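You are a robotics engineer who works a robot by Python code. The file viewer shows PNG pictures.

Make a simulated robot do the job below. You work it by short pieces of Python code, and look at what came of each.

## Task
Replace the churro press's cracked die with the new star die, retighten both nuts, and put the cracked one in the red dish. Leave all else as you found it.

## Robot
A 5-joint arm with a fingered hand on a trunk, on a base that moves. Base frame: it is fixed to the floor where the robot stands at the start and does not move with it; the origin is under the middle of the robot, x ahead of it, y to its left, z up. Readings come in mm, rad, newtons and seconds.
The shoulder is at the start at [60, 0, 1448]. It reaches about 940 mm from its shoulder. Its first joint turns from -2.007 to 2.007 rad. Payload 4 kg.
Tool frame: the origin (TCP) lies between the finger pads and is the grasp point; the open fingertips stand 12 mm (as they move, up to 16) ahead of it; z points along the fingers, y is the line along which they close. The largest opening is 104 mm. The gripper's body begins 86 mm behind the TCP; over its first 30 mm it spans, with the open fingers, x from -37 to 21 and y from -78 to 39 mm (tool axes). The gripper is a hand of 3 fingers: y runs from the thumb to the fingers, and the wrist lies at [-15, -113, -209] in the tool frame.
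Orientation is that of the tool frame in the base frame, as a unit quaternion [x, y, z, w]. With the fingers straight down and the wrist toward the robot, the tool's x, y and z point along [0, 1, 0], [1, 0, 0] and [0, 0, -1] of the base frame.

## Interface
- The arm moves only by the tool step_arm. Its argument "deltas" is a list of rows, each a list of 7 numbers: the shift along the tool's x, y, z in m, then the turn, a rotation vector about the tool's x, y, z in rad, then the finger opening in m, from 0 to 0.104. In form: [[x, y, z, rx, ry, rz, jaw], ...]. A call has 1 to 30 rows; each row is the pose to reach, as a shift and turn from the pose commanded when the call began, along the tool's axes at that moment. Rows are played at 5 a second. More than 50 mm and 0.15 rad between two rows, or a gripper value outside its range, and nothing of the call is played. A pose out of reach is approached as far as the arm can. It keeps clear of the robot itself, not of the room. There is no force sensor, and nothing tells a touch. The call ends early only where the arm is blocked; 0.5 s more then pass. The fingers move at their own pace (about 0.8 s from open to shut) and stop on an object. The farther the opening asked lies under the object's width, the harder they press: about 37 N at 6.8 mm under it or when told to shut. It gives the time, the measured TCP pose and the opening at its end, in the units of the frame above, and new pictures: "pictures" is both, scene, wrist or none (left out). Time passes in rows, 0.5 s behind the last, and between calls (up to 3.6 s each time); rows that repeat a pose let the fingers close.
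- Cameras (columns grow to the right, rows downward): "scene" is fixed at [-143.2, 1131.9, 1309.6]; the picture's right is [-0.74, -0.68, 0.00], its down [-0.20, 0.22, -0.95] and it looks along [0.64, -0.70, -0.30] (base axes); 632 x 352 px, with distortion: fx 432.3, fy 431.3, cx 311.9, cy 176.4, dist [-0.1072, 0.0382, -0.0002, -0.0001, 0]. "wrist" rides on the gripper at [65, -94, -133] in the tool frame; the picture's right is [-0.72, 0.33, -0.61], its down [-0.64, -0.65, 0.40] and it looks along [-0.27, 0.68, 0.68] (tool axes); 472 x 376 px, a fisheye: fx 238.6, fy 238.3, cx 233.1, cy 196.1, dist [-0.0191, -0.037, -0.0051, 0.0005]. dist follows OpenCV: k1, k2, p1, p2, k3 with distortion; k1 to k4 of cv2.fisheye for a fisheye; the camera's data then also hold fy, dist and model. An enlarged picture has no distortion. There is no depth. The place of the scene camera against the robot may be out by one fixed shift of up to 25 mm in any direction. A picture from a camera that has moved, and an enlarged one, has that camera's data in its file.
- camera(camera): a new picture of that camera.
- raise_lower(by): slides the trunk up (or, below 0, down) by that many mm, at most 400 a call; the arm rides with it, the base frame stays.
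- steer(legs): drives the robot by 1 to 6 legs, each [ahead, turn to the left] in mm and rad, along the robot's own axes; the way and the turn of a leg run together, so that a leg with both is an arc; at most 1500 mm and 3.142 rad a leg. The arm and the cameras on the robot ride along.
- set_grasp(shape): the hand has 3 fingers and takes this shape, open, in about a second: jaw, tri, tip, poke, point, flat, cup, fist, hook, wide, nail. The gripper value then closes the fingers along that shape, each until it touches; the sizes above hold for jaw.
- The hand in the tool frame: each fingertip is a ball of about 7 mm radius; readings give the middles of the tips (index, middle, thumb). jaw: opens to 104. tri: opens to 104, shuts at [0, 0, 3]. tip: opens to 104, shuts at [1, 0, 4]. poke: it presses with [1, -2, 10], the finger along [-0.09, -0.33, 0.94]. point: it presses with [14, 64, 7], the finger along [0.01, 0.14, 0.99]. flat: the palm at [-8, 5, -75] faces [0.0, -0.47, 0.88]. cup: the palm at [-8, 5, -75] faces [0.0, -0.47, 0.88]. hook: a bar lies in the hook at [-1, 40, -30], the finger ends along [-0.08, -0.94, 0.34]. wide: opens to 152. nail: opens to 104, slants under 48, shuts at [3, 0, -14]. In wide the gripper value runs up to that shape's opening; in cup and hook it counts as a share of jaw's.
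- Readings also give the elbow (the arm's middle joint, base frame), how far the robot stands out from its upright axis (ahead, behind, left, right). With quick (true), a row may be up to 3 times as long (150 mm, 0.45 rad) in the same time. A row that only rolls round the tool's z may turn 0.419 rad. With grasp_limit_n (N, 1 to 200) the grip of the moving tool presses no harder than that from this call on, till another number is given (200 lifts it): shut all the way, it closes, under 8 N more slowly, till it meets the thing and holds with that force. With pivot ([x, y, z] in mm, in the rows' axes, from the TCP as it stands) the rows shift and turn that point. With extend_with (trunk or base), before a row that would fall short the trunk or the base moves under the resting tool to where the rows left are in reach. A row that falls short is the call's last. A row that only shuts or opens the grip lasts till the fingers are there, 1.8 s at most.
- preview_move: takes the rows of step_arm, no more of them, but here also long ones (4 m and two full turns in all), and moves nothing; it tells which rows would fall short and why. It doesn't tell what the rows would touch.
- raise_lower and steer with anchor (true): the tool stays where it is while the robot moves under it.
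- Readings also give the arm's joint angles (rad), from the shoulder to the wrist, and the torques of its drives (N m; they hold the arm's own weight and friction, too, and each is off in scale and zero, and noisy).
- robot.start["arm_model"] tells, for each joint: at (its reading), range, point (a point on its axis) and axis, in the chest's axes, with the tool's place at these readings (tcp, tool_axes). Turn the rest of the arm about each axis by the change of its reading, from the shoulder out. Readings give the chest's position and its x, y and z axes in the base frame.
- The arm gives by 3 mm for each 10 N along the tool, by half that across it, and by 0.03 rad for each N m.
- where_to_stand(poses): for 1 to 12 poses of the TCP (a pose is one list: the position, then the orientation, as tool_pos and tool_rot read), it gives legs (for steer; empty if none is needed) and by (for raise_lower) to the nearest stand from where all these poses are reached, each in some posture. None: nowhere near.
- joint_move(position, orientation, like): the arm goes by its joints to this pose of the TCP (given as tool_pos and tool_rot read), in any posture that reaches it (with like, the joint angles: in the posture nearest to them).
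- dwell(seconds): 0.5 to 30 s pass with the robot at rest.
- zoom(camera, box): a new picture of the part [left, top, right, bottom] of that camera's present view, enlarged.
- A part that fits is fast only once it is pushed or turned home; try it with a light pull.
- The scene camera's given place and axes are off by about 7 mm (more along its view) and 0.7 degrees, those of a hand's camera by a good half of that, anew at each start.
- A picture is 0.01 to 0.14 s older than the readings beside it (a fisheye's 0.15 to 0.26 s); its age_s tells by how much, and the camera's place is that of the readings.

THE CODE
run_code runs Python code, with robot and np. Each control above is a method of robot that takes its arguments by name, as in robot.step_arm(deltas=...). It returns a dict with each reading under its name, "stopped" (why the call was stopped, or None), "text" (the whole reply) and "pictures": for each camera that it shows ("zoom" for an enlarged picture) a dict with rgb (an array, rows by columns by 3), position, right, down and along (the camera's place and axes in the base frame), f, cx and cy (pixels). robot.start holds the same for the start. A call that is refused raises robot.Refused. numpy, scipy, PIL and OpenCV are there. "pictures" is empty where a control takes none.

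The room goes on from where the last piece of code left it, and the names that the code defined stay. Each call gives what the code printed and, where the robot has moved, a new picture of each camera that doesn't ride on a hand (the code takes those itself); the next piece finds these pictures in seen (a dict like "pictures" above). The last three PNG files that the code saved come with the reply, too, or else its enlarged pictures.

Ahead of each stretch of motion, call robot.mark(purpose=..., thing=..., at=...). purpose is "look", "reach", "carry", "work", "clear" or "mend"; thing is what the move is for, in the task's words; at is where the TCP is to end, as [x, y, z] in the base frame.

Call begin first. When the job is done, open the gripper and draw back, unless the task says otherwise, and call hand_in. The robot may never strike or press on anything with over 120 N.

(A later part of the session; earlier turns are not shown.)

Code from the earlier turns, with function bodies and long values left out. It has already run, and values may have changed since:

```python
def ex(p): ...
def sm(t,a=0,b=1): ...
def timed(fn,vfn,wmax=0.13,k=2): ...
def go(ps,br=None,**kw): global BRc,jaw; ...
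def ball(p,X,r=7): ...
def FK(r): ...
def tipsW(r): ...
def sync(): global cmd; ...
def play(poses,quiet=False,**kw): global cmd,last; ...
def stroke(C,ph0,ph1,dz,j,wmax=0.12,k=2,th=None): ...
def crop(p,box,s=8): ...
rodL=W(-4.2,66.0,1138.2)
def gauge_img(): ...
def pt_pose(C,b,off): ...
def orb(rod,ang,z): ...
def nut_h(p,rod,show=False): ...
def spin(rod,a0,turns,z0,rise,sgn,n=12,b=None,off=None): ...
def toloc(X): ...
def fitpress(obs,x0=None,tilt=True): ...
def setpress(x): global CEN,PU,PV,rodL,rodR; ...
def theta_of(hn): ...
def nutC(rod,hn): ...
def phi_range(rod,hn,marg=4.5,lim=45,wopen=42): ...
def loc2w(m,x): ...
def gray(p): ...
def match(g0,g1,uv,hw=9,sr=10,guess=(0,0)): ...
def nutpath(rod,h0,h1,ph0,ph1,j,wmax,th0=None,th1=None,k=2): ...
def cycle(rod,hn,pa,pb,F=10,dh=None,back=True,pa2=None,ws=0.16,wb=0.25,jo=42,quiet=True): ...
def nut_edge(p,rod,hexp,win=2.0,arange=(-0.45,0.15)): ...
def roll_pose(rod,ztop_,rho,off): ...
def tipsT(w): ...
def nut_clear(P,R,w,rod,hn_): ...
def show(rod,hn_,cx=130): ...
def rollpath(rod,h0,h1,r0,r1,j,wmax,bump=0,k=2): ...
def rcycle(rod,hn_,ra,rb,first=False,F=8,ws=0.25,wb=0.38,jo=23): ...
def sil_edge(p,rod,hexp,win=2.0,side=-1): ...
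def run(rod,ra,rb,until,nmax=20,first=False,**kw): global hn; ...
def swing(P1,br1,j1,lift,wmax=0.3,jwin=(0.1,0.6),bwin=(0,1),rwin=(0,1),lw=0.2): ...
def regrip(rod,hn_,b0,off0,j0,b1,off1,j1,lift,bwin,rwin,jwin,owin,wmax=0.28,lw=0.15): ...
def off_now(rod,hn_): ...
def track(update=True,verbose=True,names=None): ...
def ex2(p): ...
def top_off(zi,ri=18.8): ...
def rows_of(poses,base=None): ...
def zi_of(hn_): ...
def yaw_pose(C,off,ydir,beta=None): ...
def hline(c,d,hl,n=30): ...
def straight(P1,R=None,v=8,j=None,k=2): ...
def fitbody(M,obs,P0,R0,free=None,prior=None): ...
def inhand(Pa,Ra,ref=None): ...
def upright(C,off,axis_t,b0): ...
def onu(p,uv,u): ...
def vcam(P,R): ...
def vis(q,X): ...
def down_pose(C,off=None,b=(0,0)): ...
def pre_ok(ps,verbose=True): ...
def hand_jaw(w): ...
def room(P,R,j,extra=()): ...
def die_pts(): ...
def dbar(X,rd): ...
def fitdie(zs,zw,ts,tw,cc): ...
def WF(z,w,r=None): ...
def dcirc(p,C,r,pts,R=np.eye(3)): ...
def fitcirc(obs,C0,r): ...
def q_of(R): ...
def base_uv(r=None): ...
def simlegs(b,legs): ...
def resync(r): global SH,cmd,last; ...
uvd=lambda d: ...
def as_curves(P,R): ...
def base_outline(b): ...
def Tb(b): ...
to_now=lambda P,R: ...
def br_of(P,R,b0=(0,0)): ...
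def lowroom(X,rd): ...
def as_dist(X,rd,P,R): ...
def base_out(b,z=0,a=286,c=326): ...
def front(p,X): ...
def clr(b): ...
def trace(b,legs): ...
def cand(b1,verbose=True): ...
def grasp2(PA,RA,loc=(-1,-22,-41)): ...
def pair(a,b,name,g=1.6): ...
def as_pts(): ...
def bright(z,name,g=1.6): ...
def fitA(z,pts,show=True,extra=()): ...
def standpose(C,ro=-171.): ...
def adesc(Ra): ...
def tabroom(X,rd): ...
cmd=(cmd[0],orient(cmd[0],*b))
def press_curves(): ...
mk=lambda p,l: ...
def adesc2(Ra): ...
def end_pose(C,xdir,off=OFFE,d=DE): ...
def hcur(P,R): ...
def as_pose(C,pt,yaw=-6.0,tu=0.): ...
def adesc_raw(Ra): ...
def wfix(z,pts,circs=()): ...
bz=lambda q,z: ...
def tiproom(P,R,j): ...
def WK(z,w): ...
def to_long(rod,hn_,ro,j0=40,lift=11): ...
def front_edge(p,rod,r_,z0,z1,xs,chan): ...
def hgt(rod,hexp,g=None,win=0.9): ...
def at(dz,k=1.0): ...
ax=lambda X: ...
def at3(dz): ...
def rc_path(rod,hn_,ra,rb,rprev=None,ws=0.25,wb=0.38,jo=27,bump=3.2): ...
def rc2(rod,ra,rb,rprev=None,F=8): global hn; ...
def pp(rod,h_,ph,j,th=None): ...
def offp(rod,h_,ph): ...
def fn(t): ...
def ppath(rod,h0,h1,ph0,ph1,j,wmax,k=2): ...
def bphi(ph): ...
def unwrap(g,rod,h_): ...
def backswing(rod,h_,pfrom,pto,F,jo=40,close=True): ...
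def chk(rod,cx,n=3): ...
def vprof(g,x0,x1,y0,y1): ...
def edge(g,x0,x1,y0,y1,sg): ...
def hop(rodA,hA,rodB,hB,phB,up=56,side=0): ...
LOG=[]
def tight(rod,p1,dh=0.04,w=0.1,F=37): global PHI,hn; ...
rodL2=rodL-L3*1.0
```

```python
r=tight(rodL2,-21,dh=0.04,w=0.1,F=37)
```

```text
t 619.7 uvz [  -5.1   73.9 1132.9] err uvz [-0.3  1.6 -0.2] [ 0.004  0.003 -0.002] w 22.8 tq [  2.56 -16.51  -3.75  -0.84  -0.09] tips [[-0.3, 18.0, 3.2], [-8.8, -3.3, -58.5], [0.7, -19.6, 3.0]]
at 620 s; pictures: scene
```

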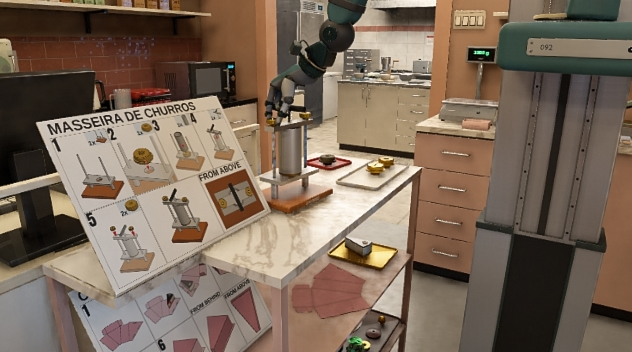

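```python
chk(rodL,130,3)
for x in LOG[-2:]: print(edge(x[0],216,224,128,138,-1),edge(x[0],420,432,166,176,1))
```

```text
press moved [ 0.09 -0.19 -0.  ] now [-12.1  15.3] -5.99 n 7 rms 0.12
[ 0.131 -0.166 -0.   ]
[2.56, -16.51, -0.96, -3.75, -0.02, -0.84, -0.09]
134.19 170.46
134.15 170.44
at 620 s; pictures: b.png, a.png, c.png
```

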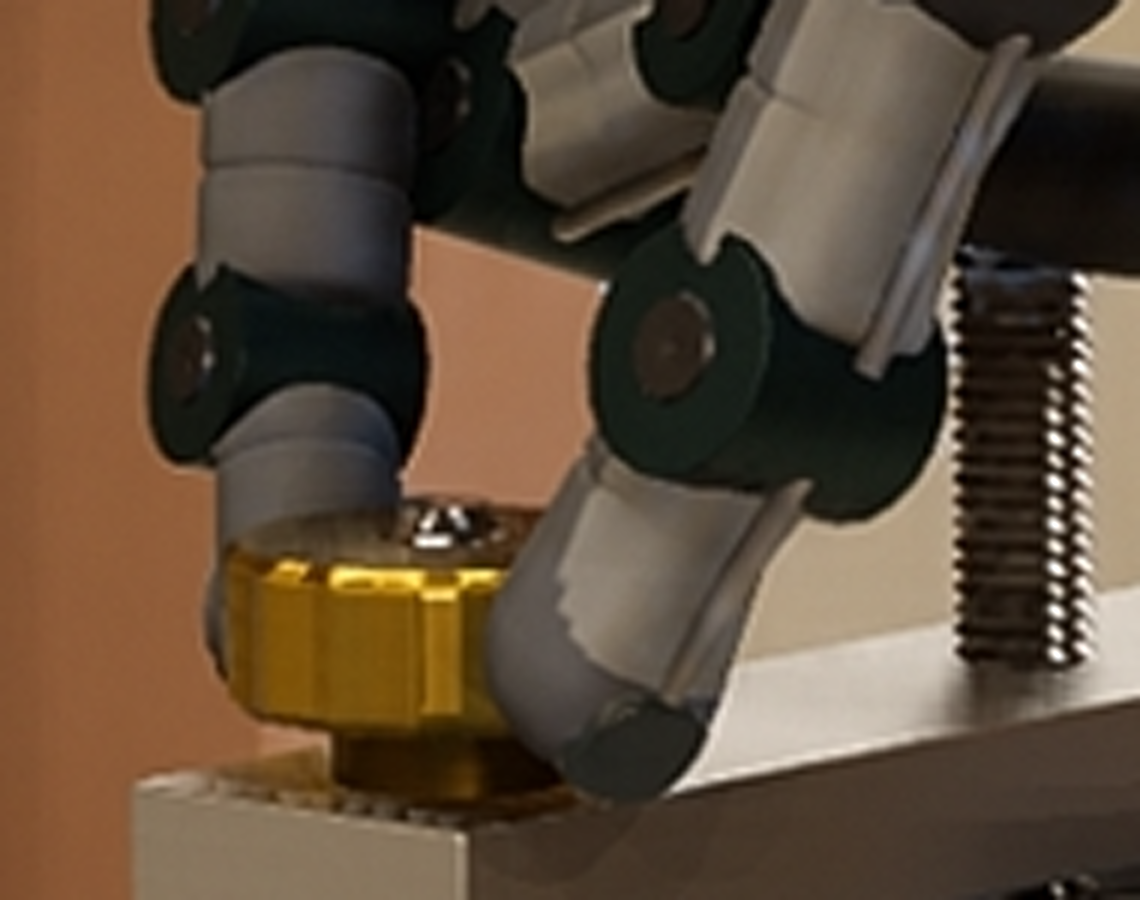

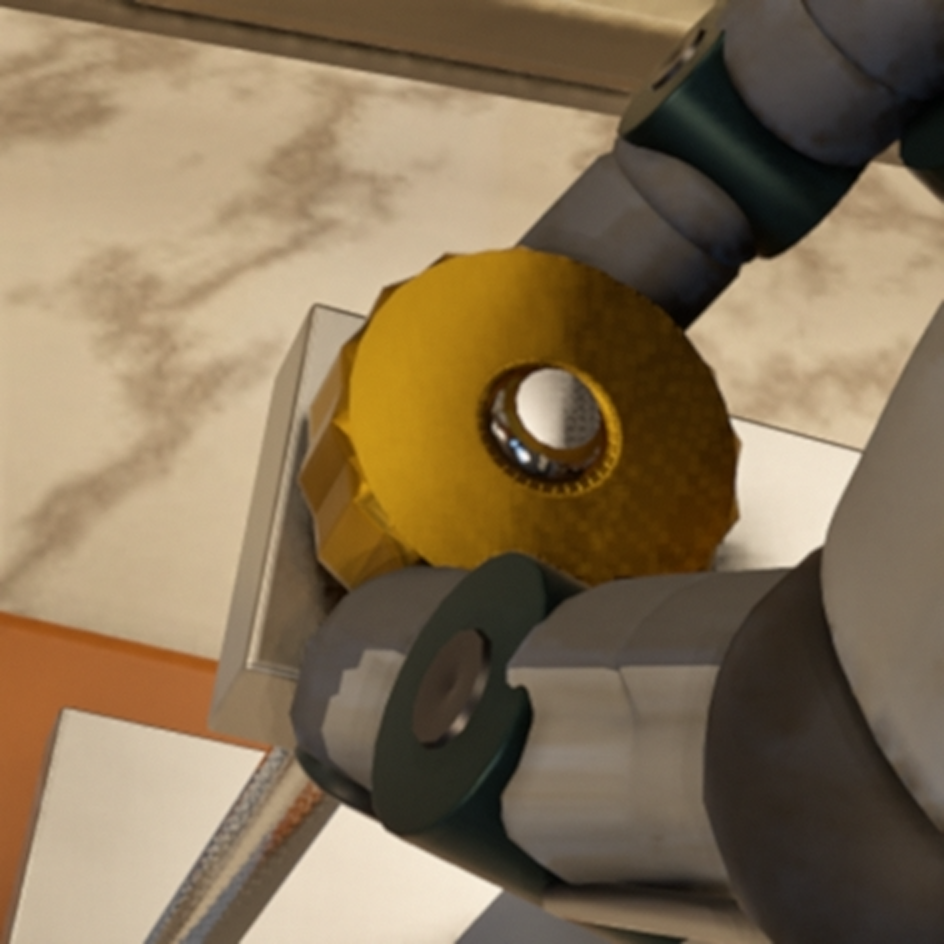

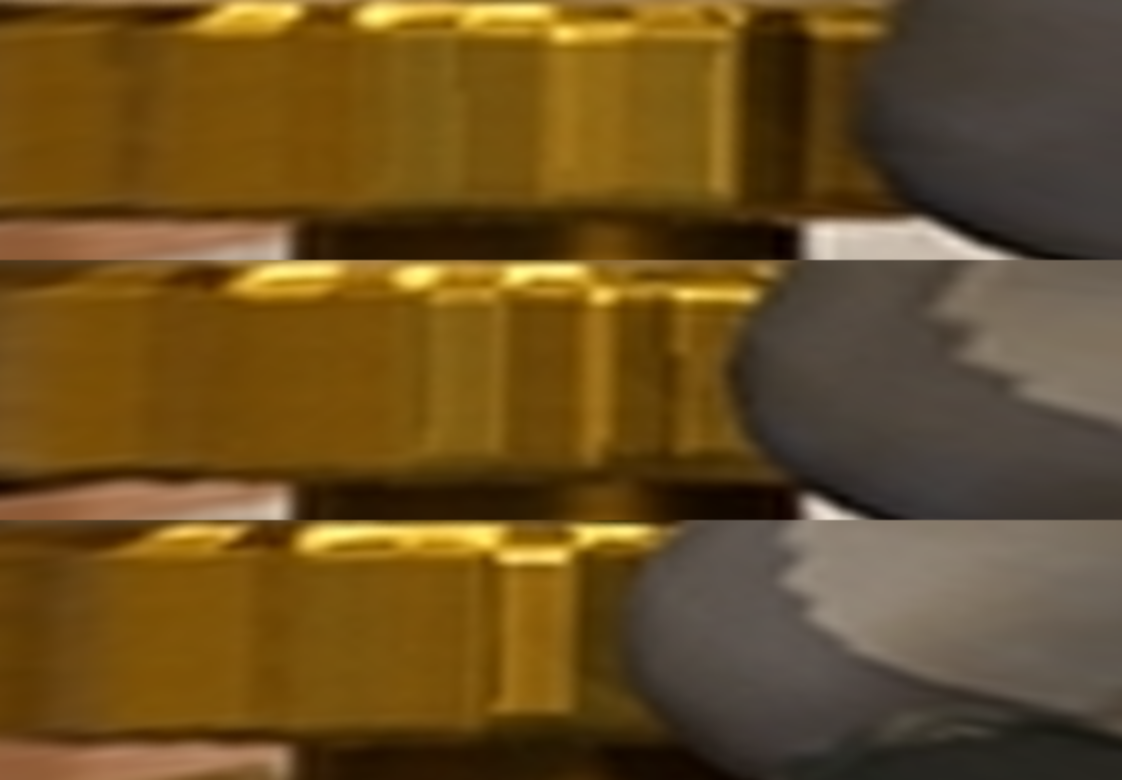

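```python
hn=-0.06
ps=[(cmd[0],cmd[1],40)]+ppath(rodL2,hn,hn,-21,30,40,0.2,k=3)+[pp(rodL2,hn,30,20)]
r=go(ps,bphi(30),quick=True,grasp_limit_n=18);PHI=30
```

```text
t 624.0 uvz [  -5.9   76.8 1132.9] err uvz [-0.   0.2  0.1] [-0.     0.005 -0.   ] w 26.2 tq [  0.97 -17.42  -4.13  -1.12  -0.05] tips [[-0.1, 19.2, 3.3], [-8.3, -4.6, -52.7], [-0.1, -18.8, 2.4]]
at 624 s; pictures: scene
```

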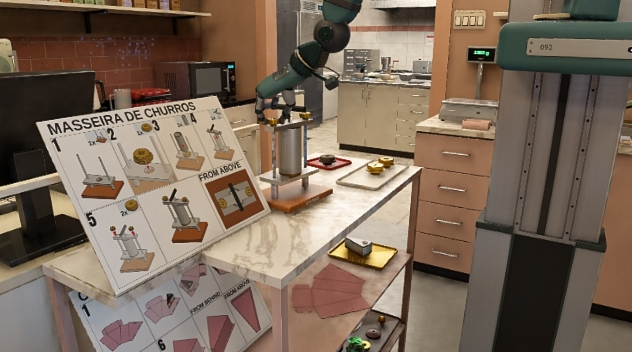

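```python
chk(rodL,130,2)
for x in LOG[-2:]: print(edge(x[0],216,224,128,138,-1),edge(x[0],420,432,166,176,1))
```

```text
press moved [ 0.09 -0.17  0.01] now [-12.1  15.3] -5.98 n 7 rms 0.11
[ 0.129 -0.151  0.   ]
[0.97, -17.42, -0.9, -4.13, -0.03, -1.12, -0.05]
134.15 170.44
134.0 170.46
at 624 s; pictures: b.png, a.png, c.png
```

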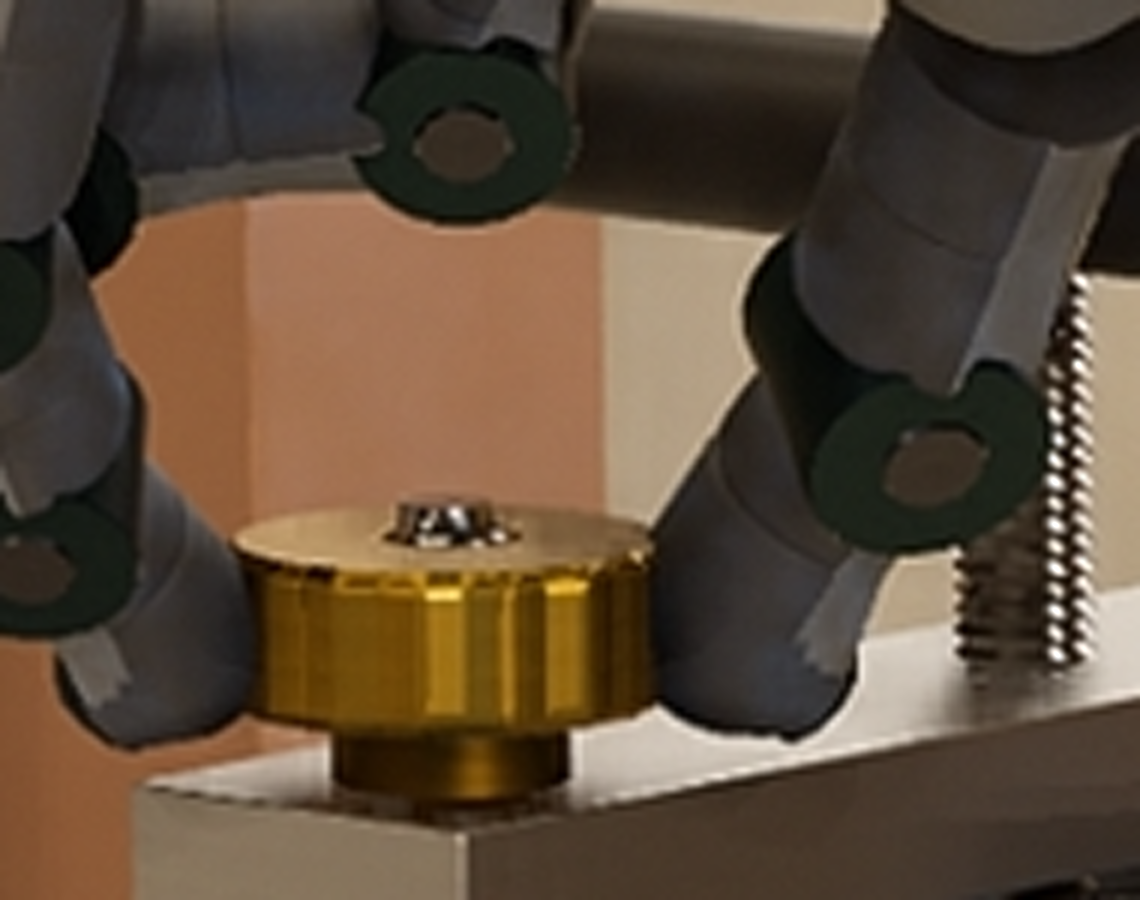

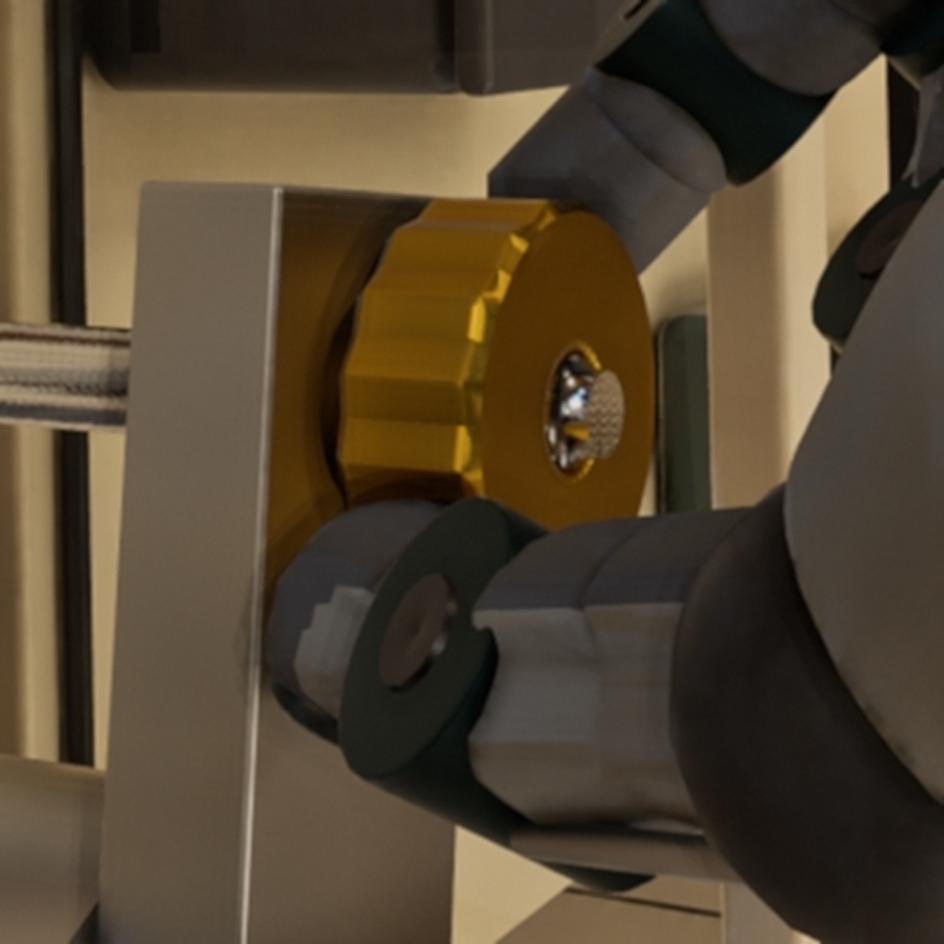

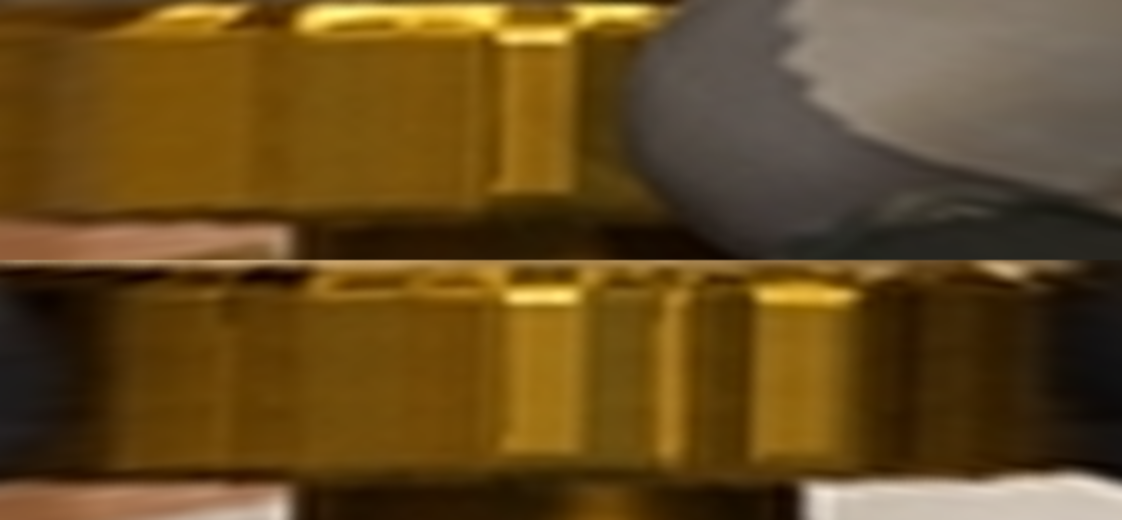

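```python
r=tight(rodL2,15,dh=0.04,w=0.1,F=37)
```

```text
t 625.3 uvz [  -4.3   77.  1133.6] err uvz [0.5 1.3 0.4] [0.001 0.002 0.   ] w 22.9 tq [  2.71 -17.53  -5.06  -1.44  -0.15] tips [[0.0, 17.8, 4.5], [-8.5, -2.4, -58.7], [0.6, -19.7, 2.7]]
at 625 s; pictures: scene
```

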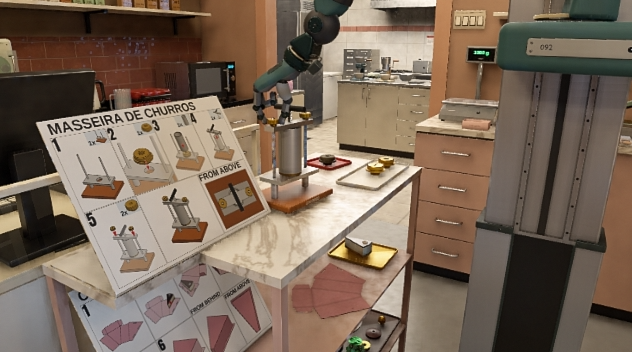

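```python
chk(rodL,130,2)
for x in LOG[-2:]: print(edge(x[0],216,224,128,138,-1),edge(x[0],420,432,166,176,1))
```

```text
press moved [ 0.06 -0.17  0.01] now [-12.1  15.3] -5.98 n 7 rms 0.13
[ 0.097 -0.157  0.   ]
[2.71, -17.53, -0.93, -5.06, -0.02, -1.44, -0.15]
134.0 170.46
134.36 170.48
at 625 s; pictures: b.png, a.png, c.png
```

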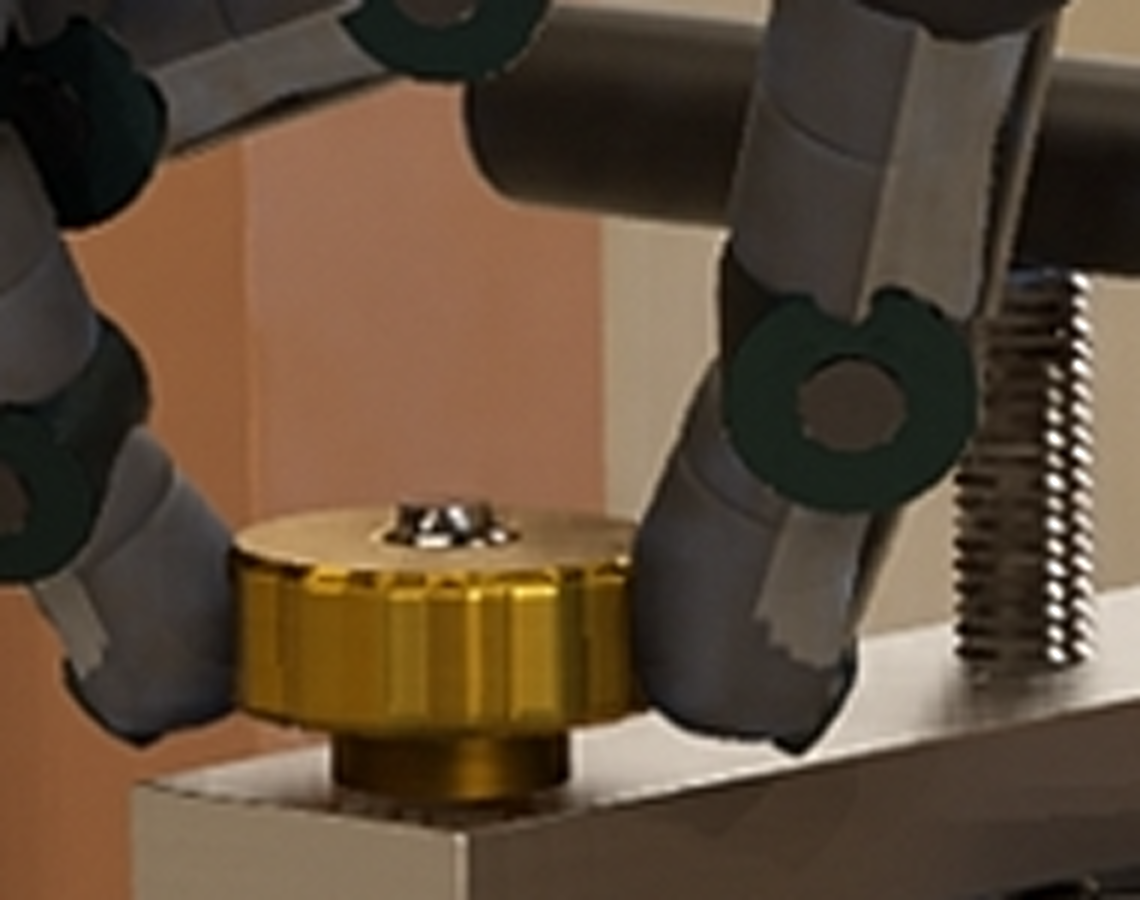

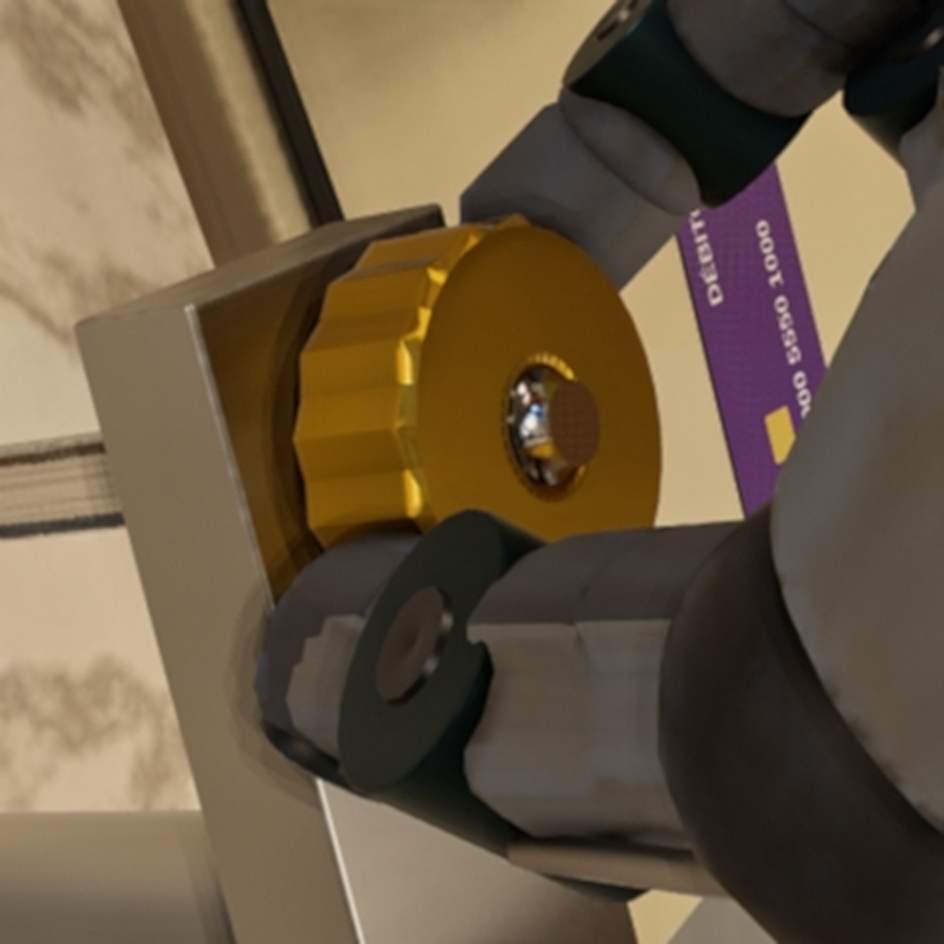

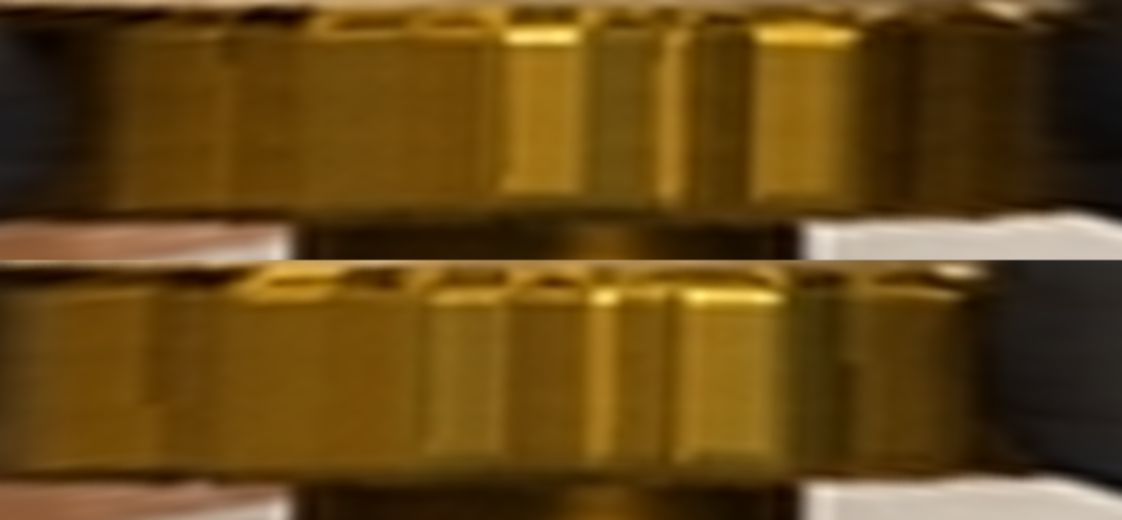

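```python
r=tight(rodL2,4,dh=0.02,w=0.08,F=37)
```

```text
t 626.7 uvz [  -4.6   76.3 1133.1] err uvz [-0.2  1.6 -0.1] [ 0.001 -0.001  0.002] w 22.9 tq [  2.65 -16.34  -3.5   -0.58  -0.05] tips [[0.0, 17.8, 4.5], [-8.5, -2.4, -58.7], [0.4, -19.1, 3.6]]
at 627 s; pictures: scene
```

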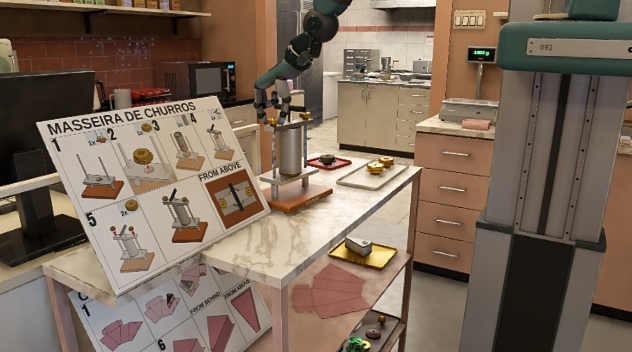

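```python
chk(rodL,130,3)
for x in LOG[-2:]: print(edge(x[0],216,224,128,138,-1),edge(x[0],420,432,166,176,1))
```

```text
press moved [ 0.07 -0.16 -0.01] now [-12.1  15.3] -6.0 n 7 rms 0.13
[ 0.097 -0.141 -0.   ]
[2.65, -16.34, -0.9, -3.5, 0.0, -0.58, -0.05]
134.36 170.48
135.0 170.44
at 627 s; pictures: b.png, a.png, c.png
```

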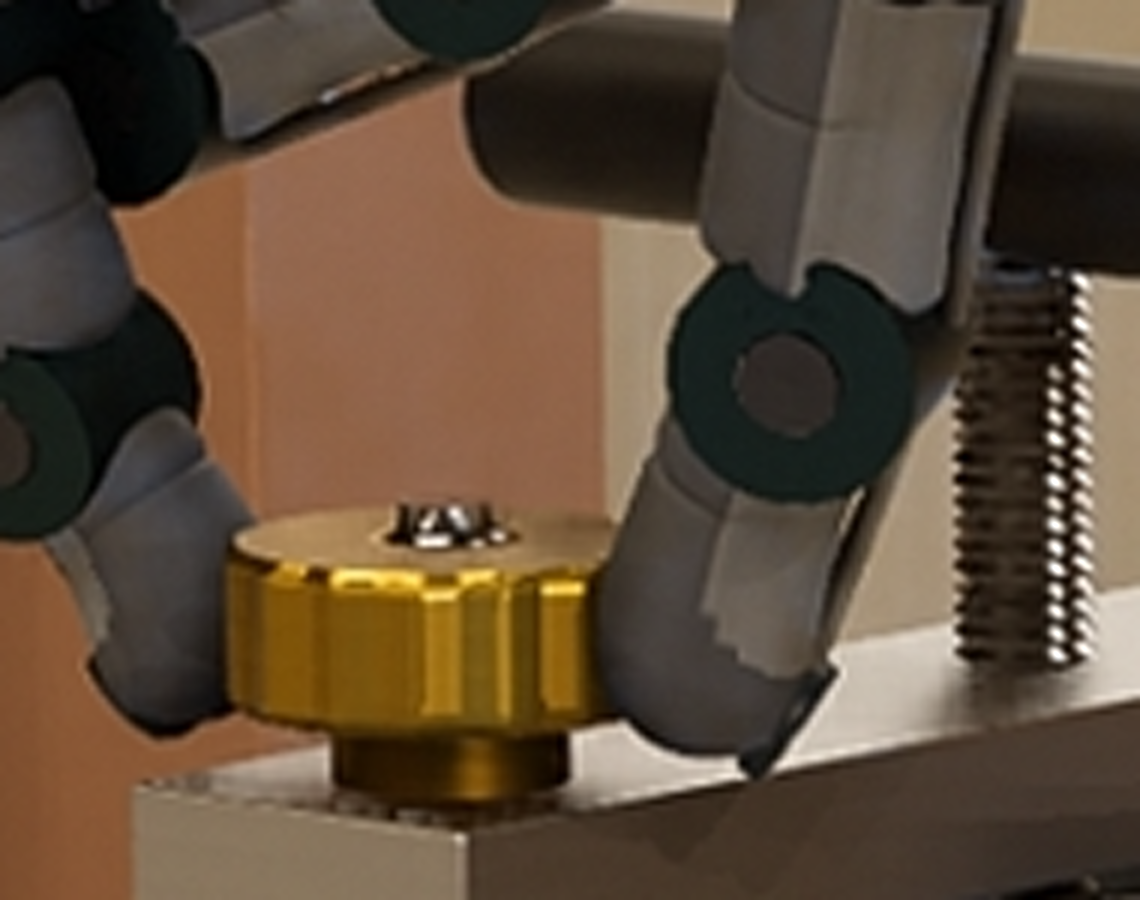

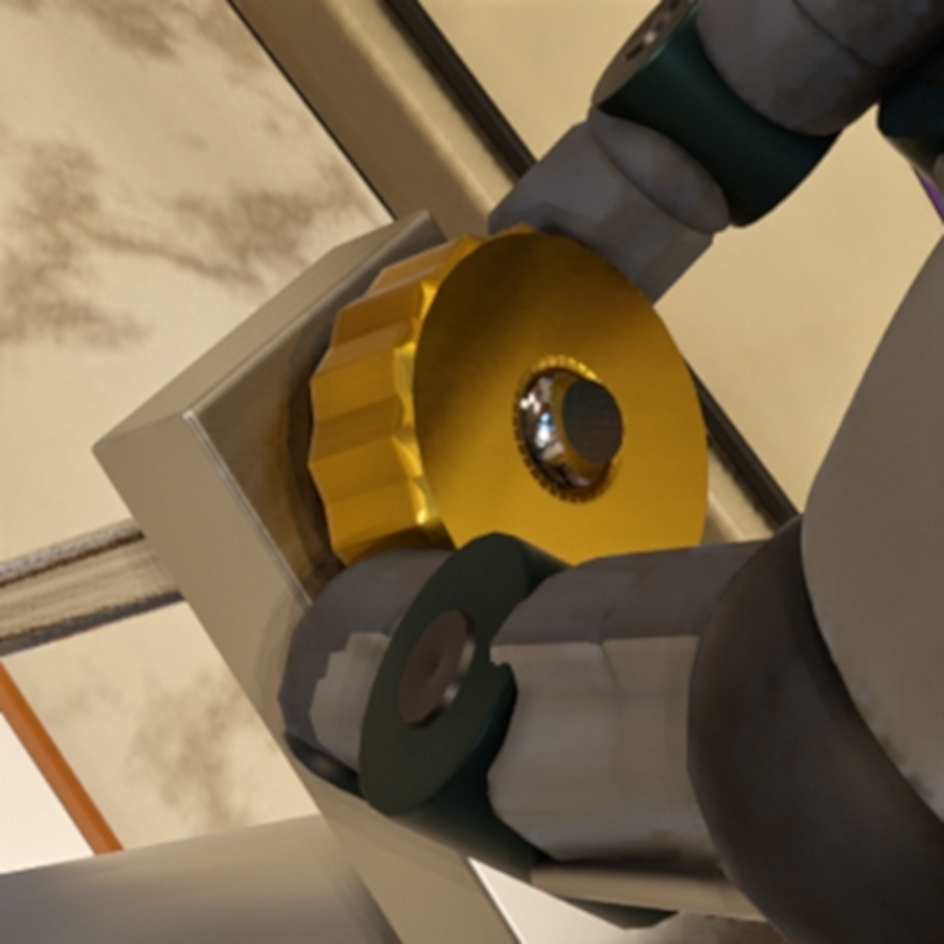

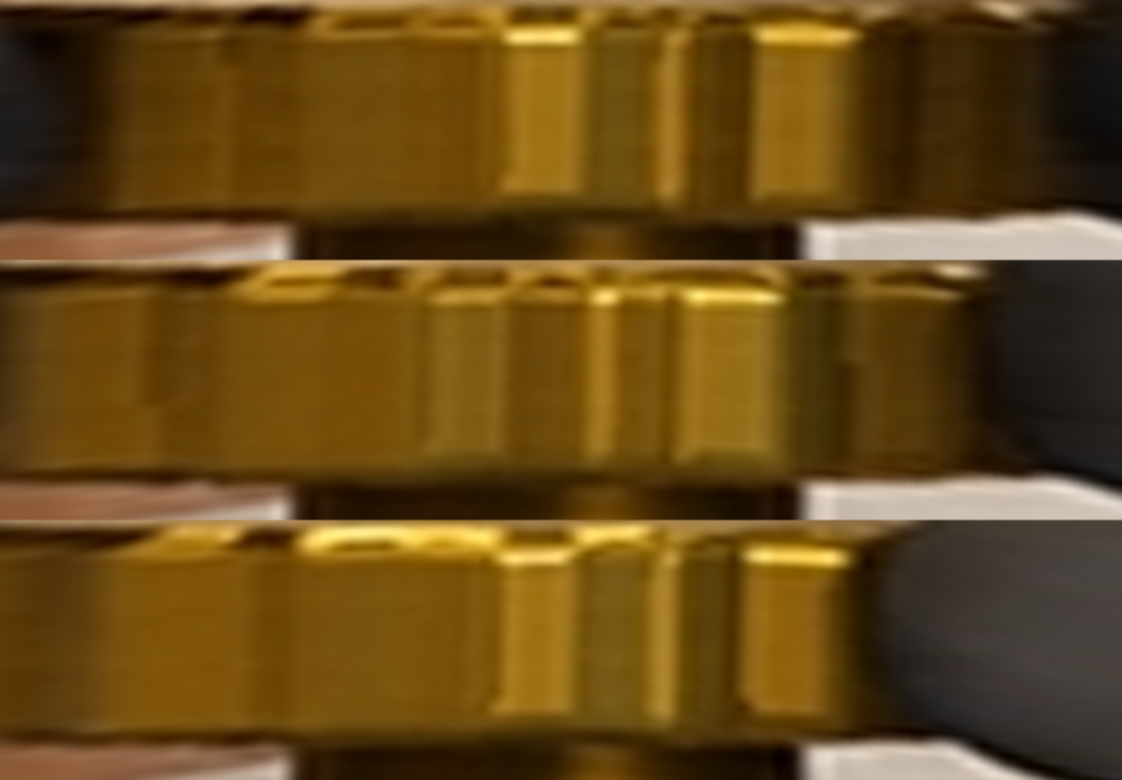

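```python
r=tight(rodL2,-8,dh=0.03,w=0.08,F=37)
```

```text
t 628.1 uvz [  -4.5   74.6 1133.3] err uvz [-0.2  1.1  0.1] [0.    0.001 0.002] w 22.9 tq [  1.82 -17.65  -4.2   -1.04  -0.08] tips [[0.9, 17.6, 4.6], [-8.5, -2.4, -58.7], [0.9, -19.3, 2.7]]
at 628 s; pictures: scene
```

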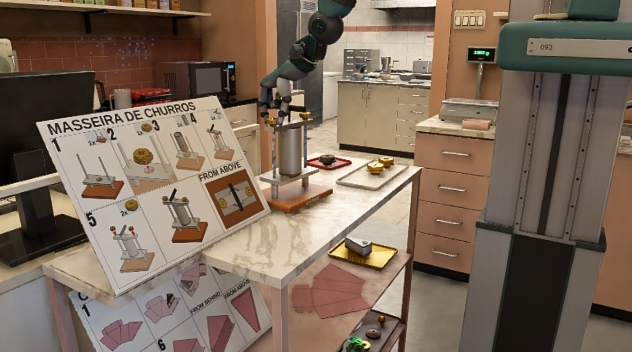

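```python
chk(rodL,130,3)
for x in LOG[-2:]: print(edge(x[0],216,224,128,138,-1),edge(x[0],420,432,166,176,1))
```

```text
press moved [ 0.08 -0.16  0.01] now [-12.1  15.3] -5.98 n 7 rms 0.13
[ 0.115 -0.144  0.   ]
[1.82, -17.65, -0.88, -4.2, -0.02, -1.04, -0.08]
135.0 170.44
134.57 170.44
at 628 s; pictures: b.png, a.png, c.png
```

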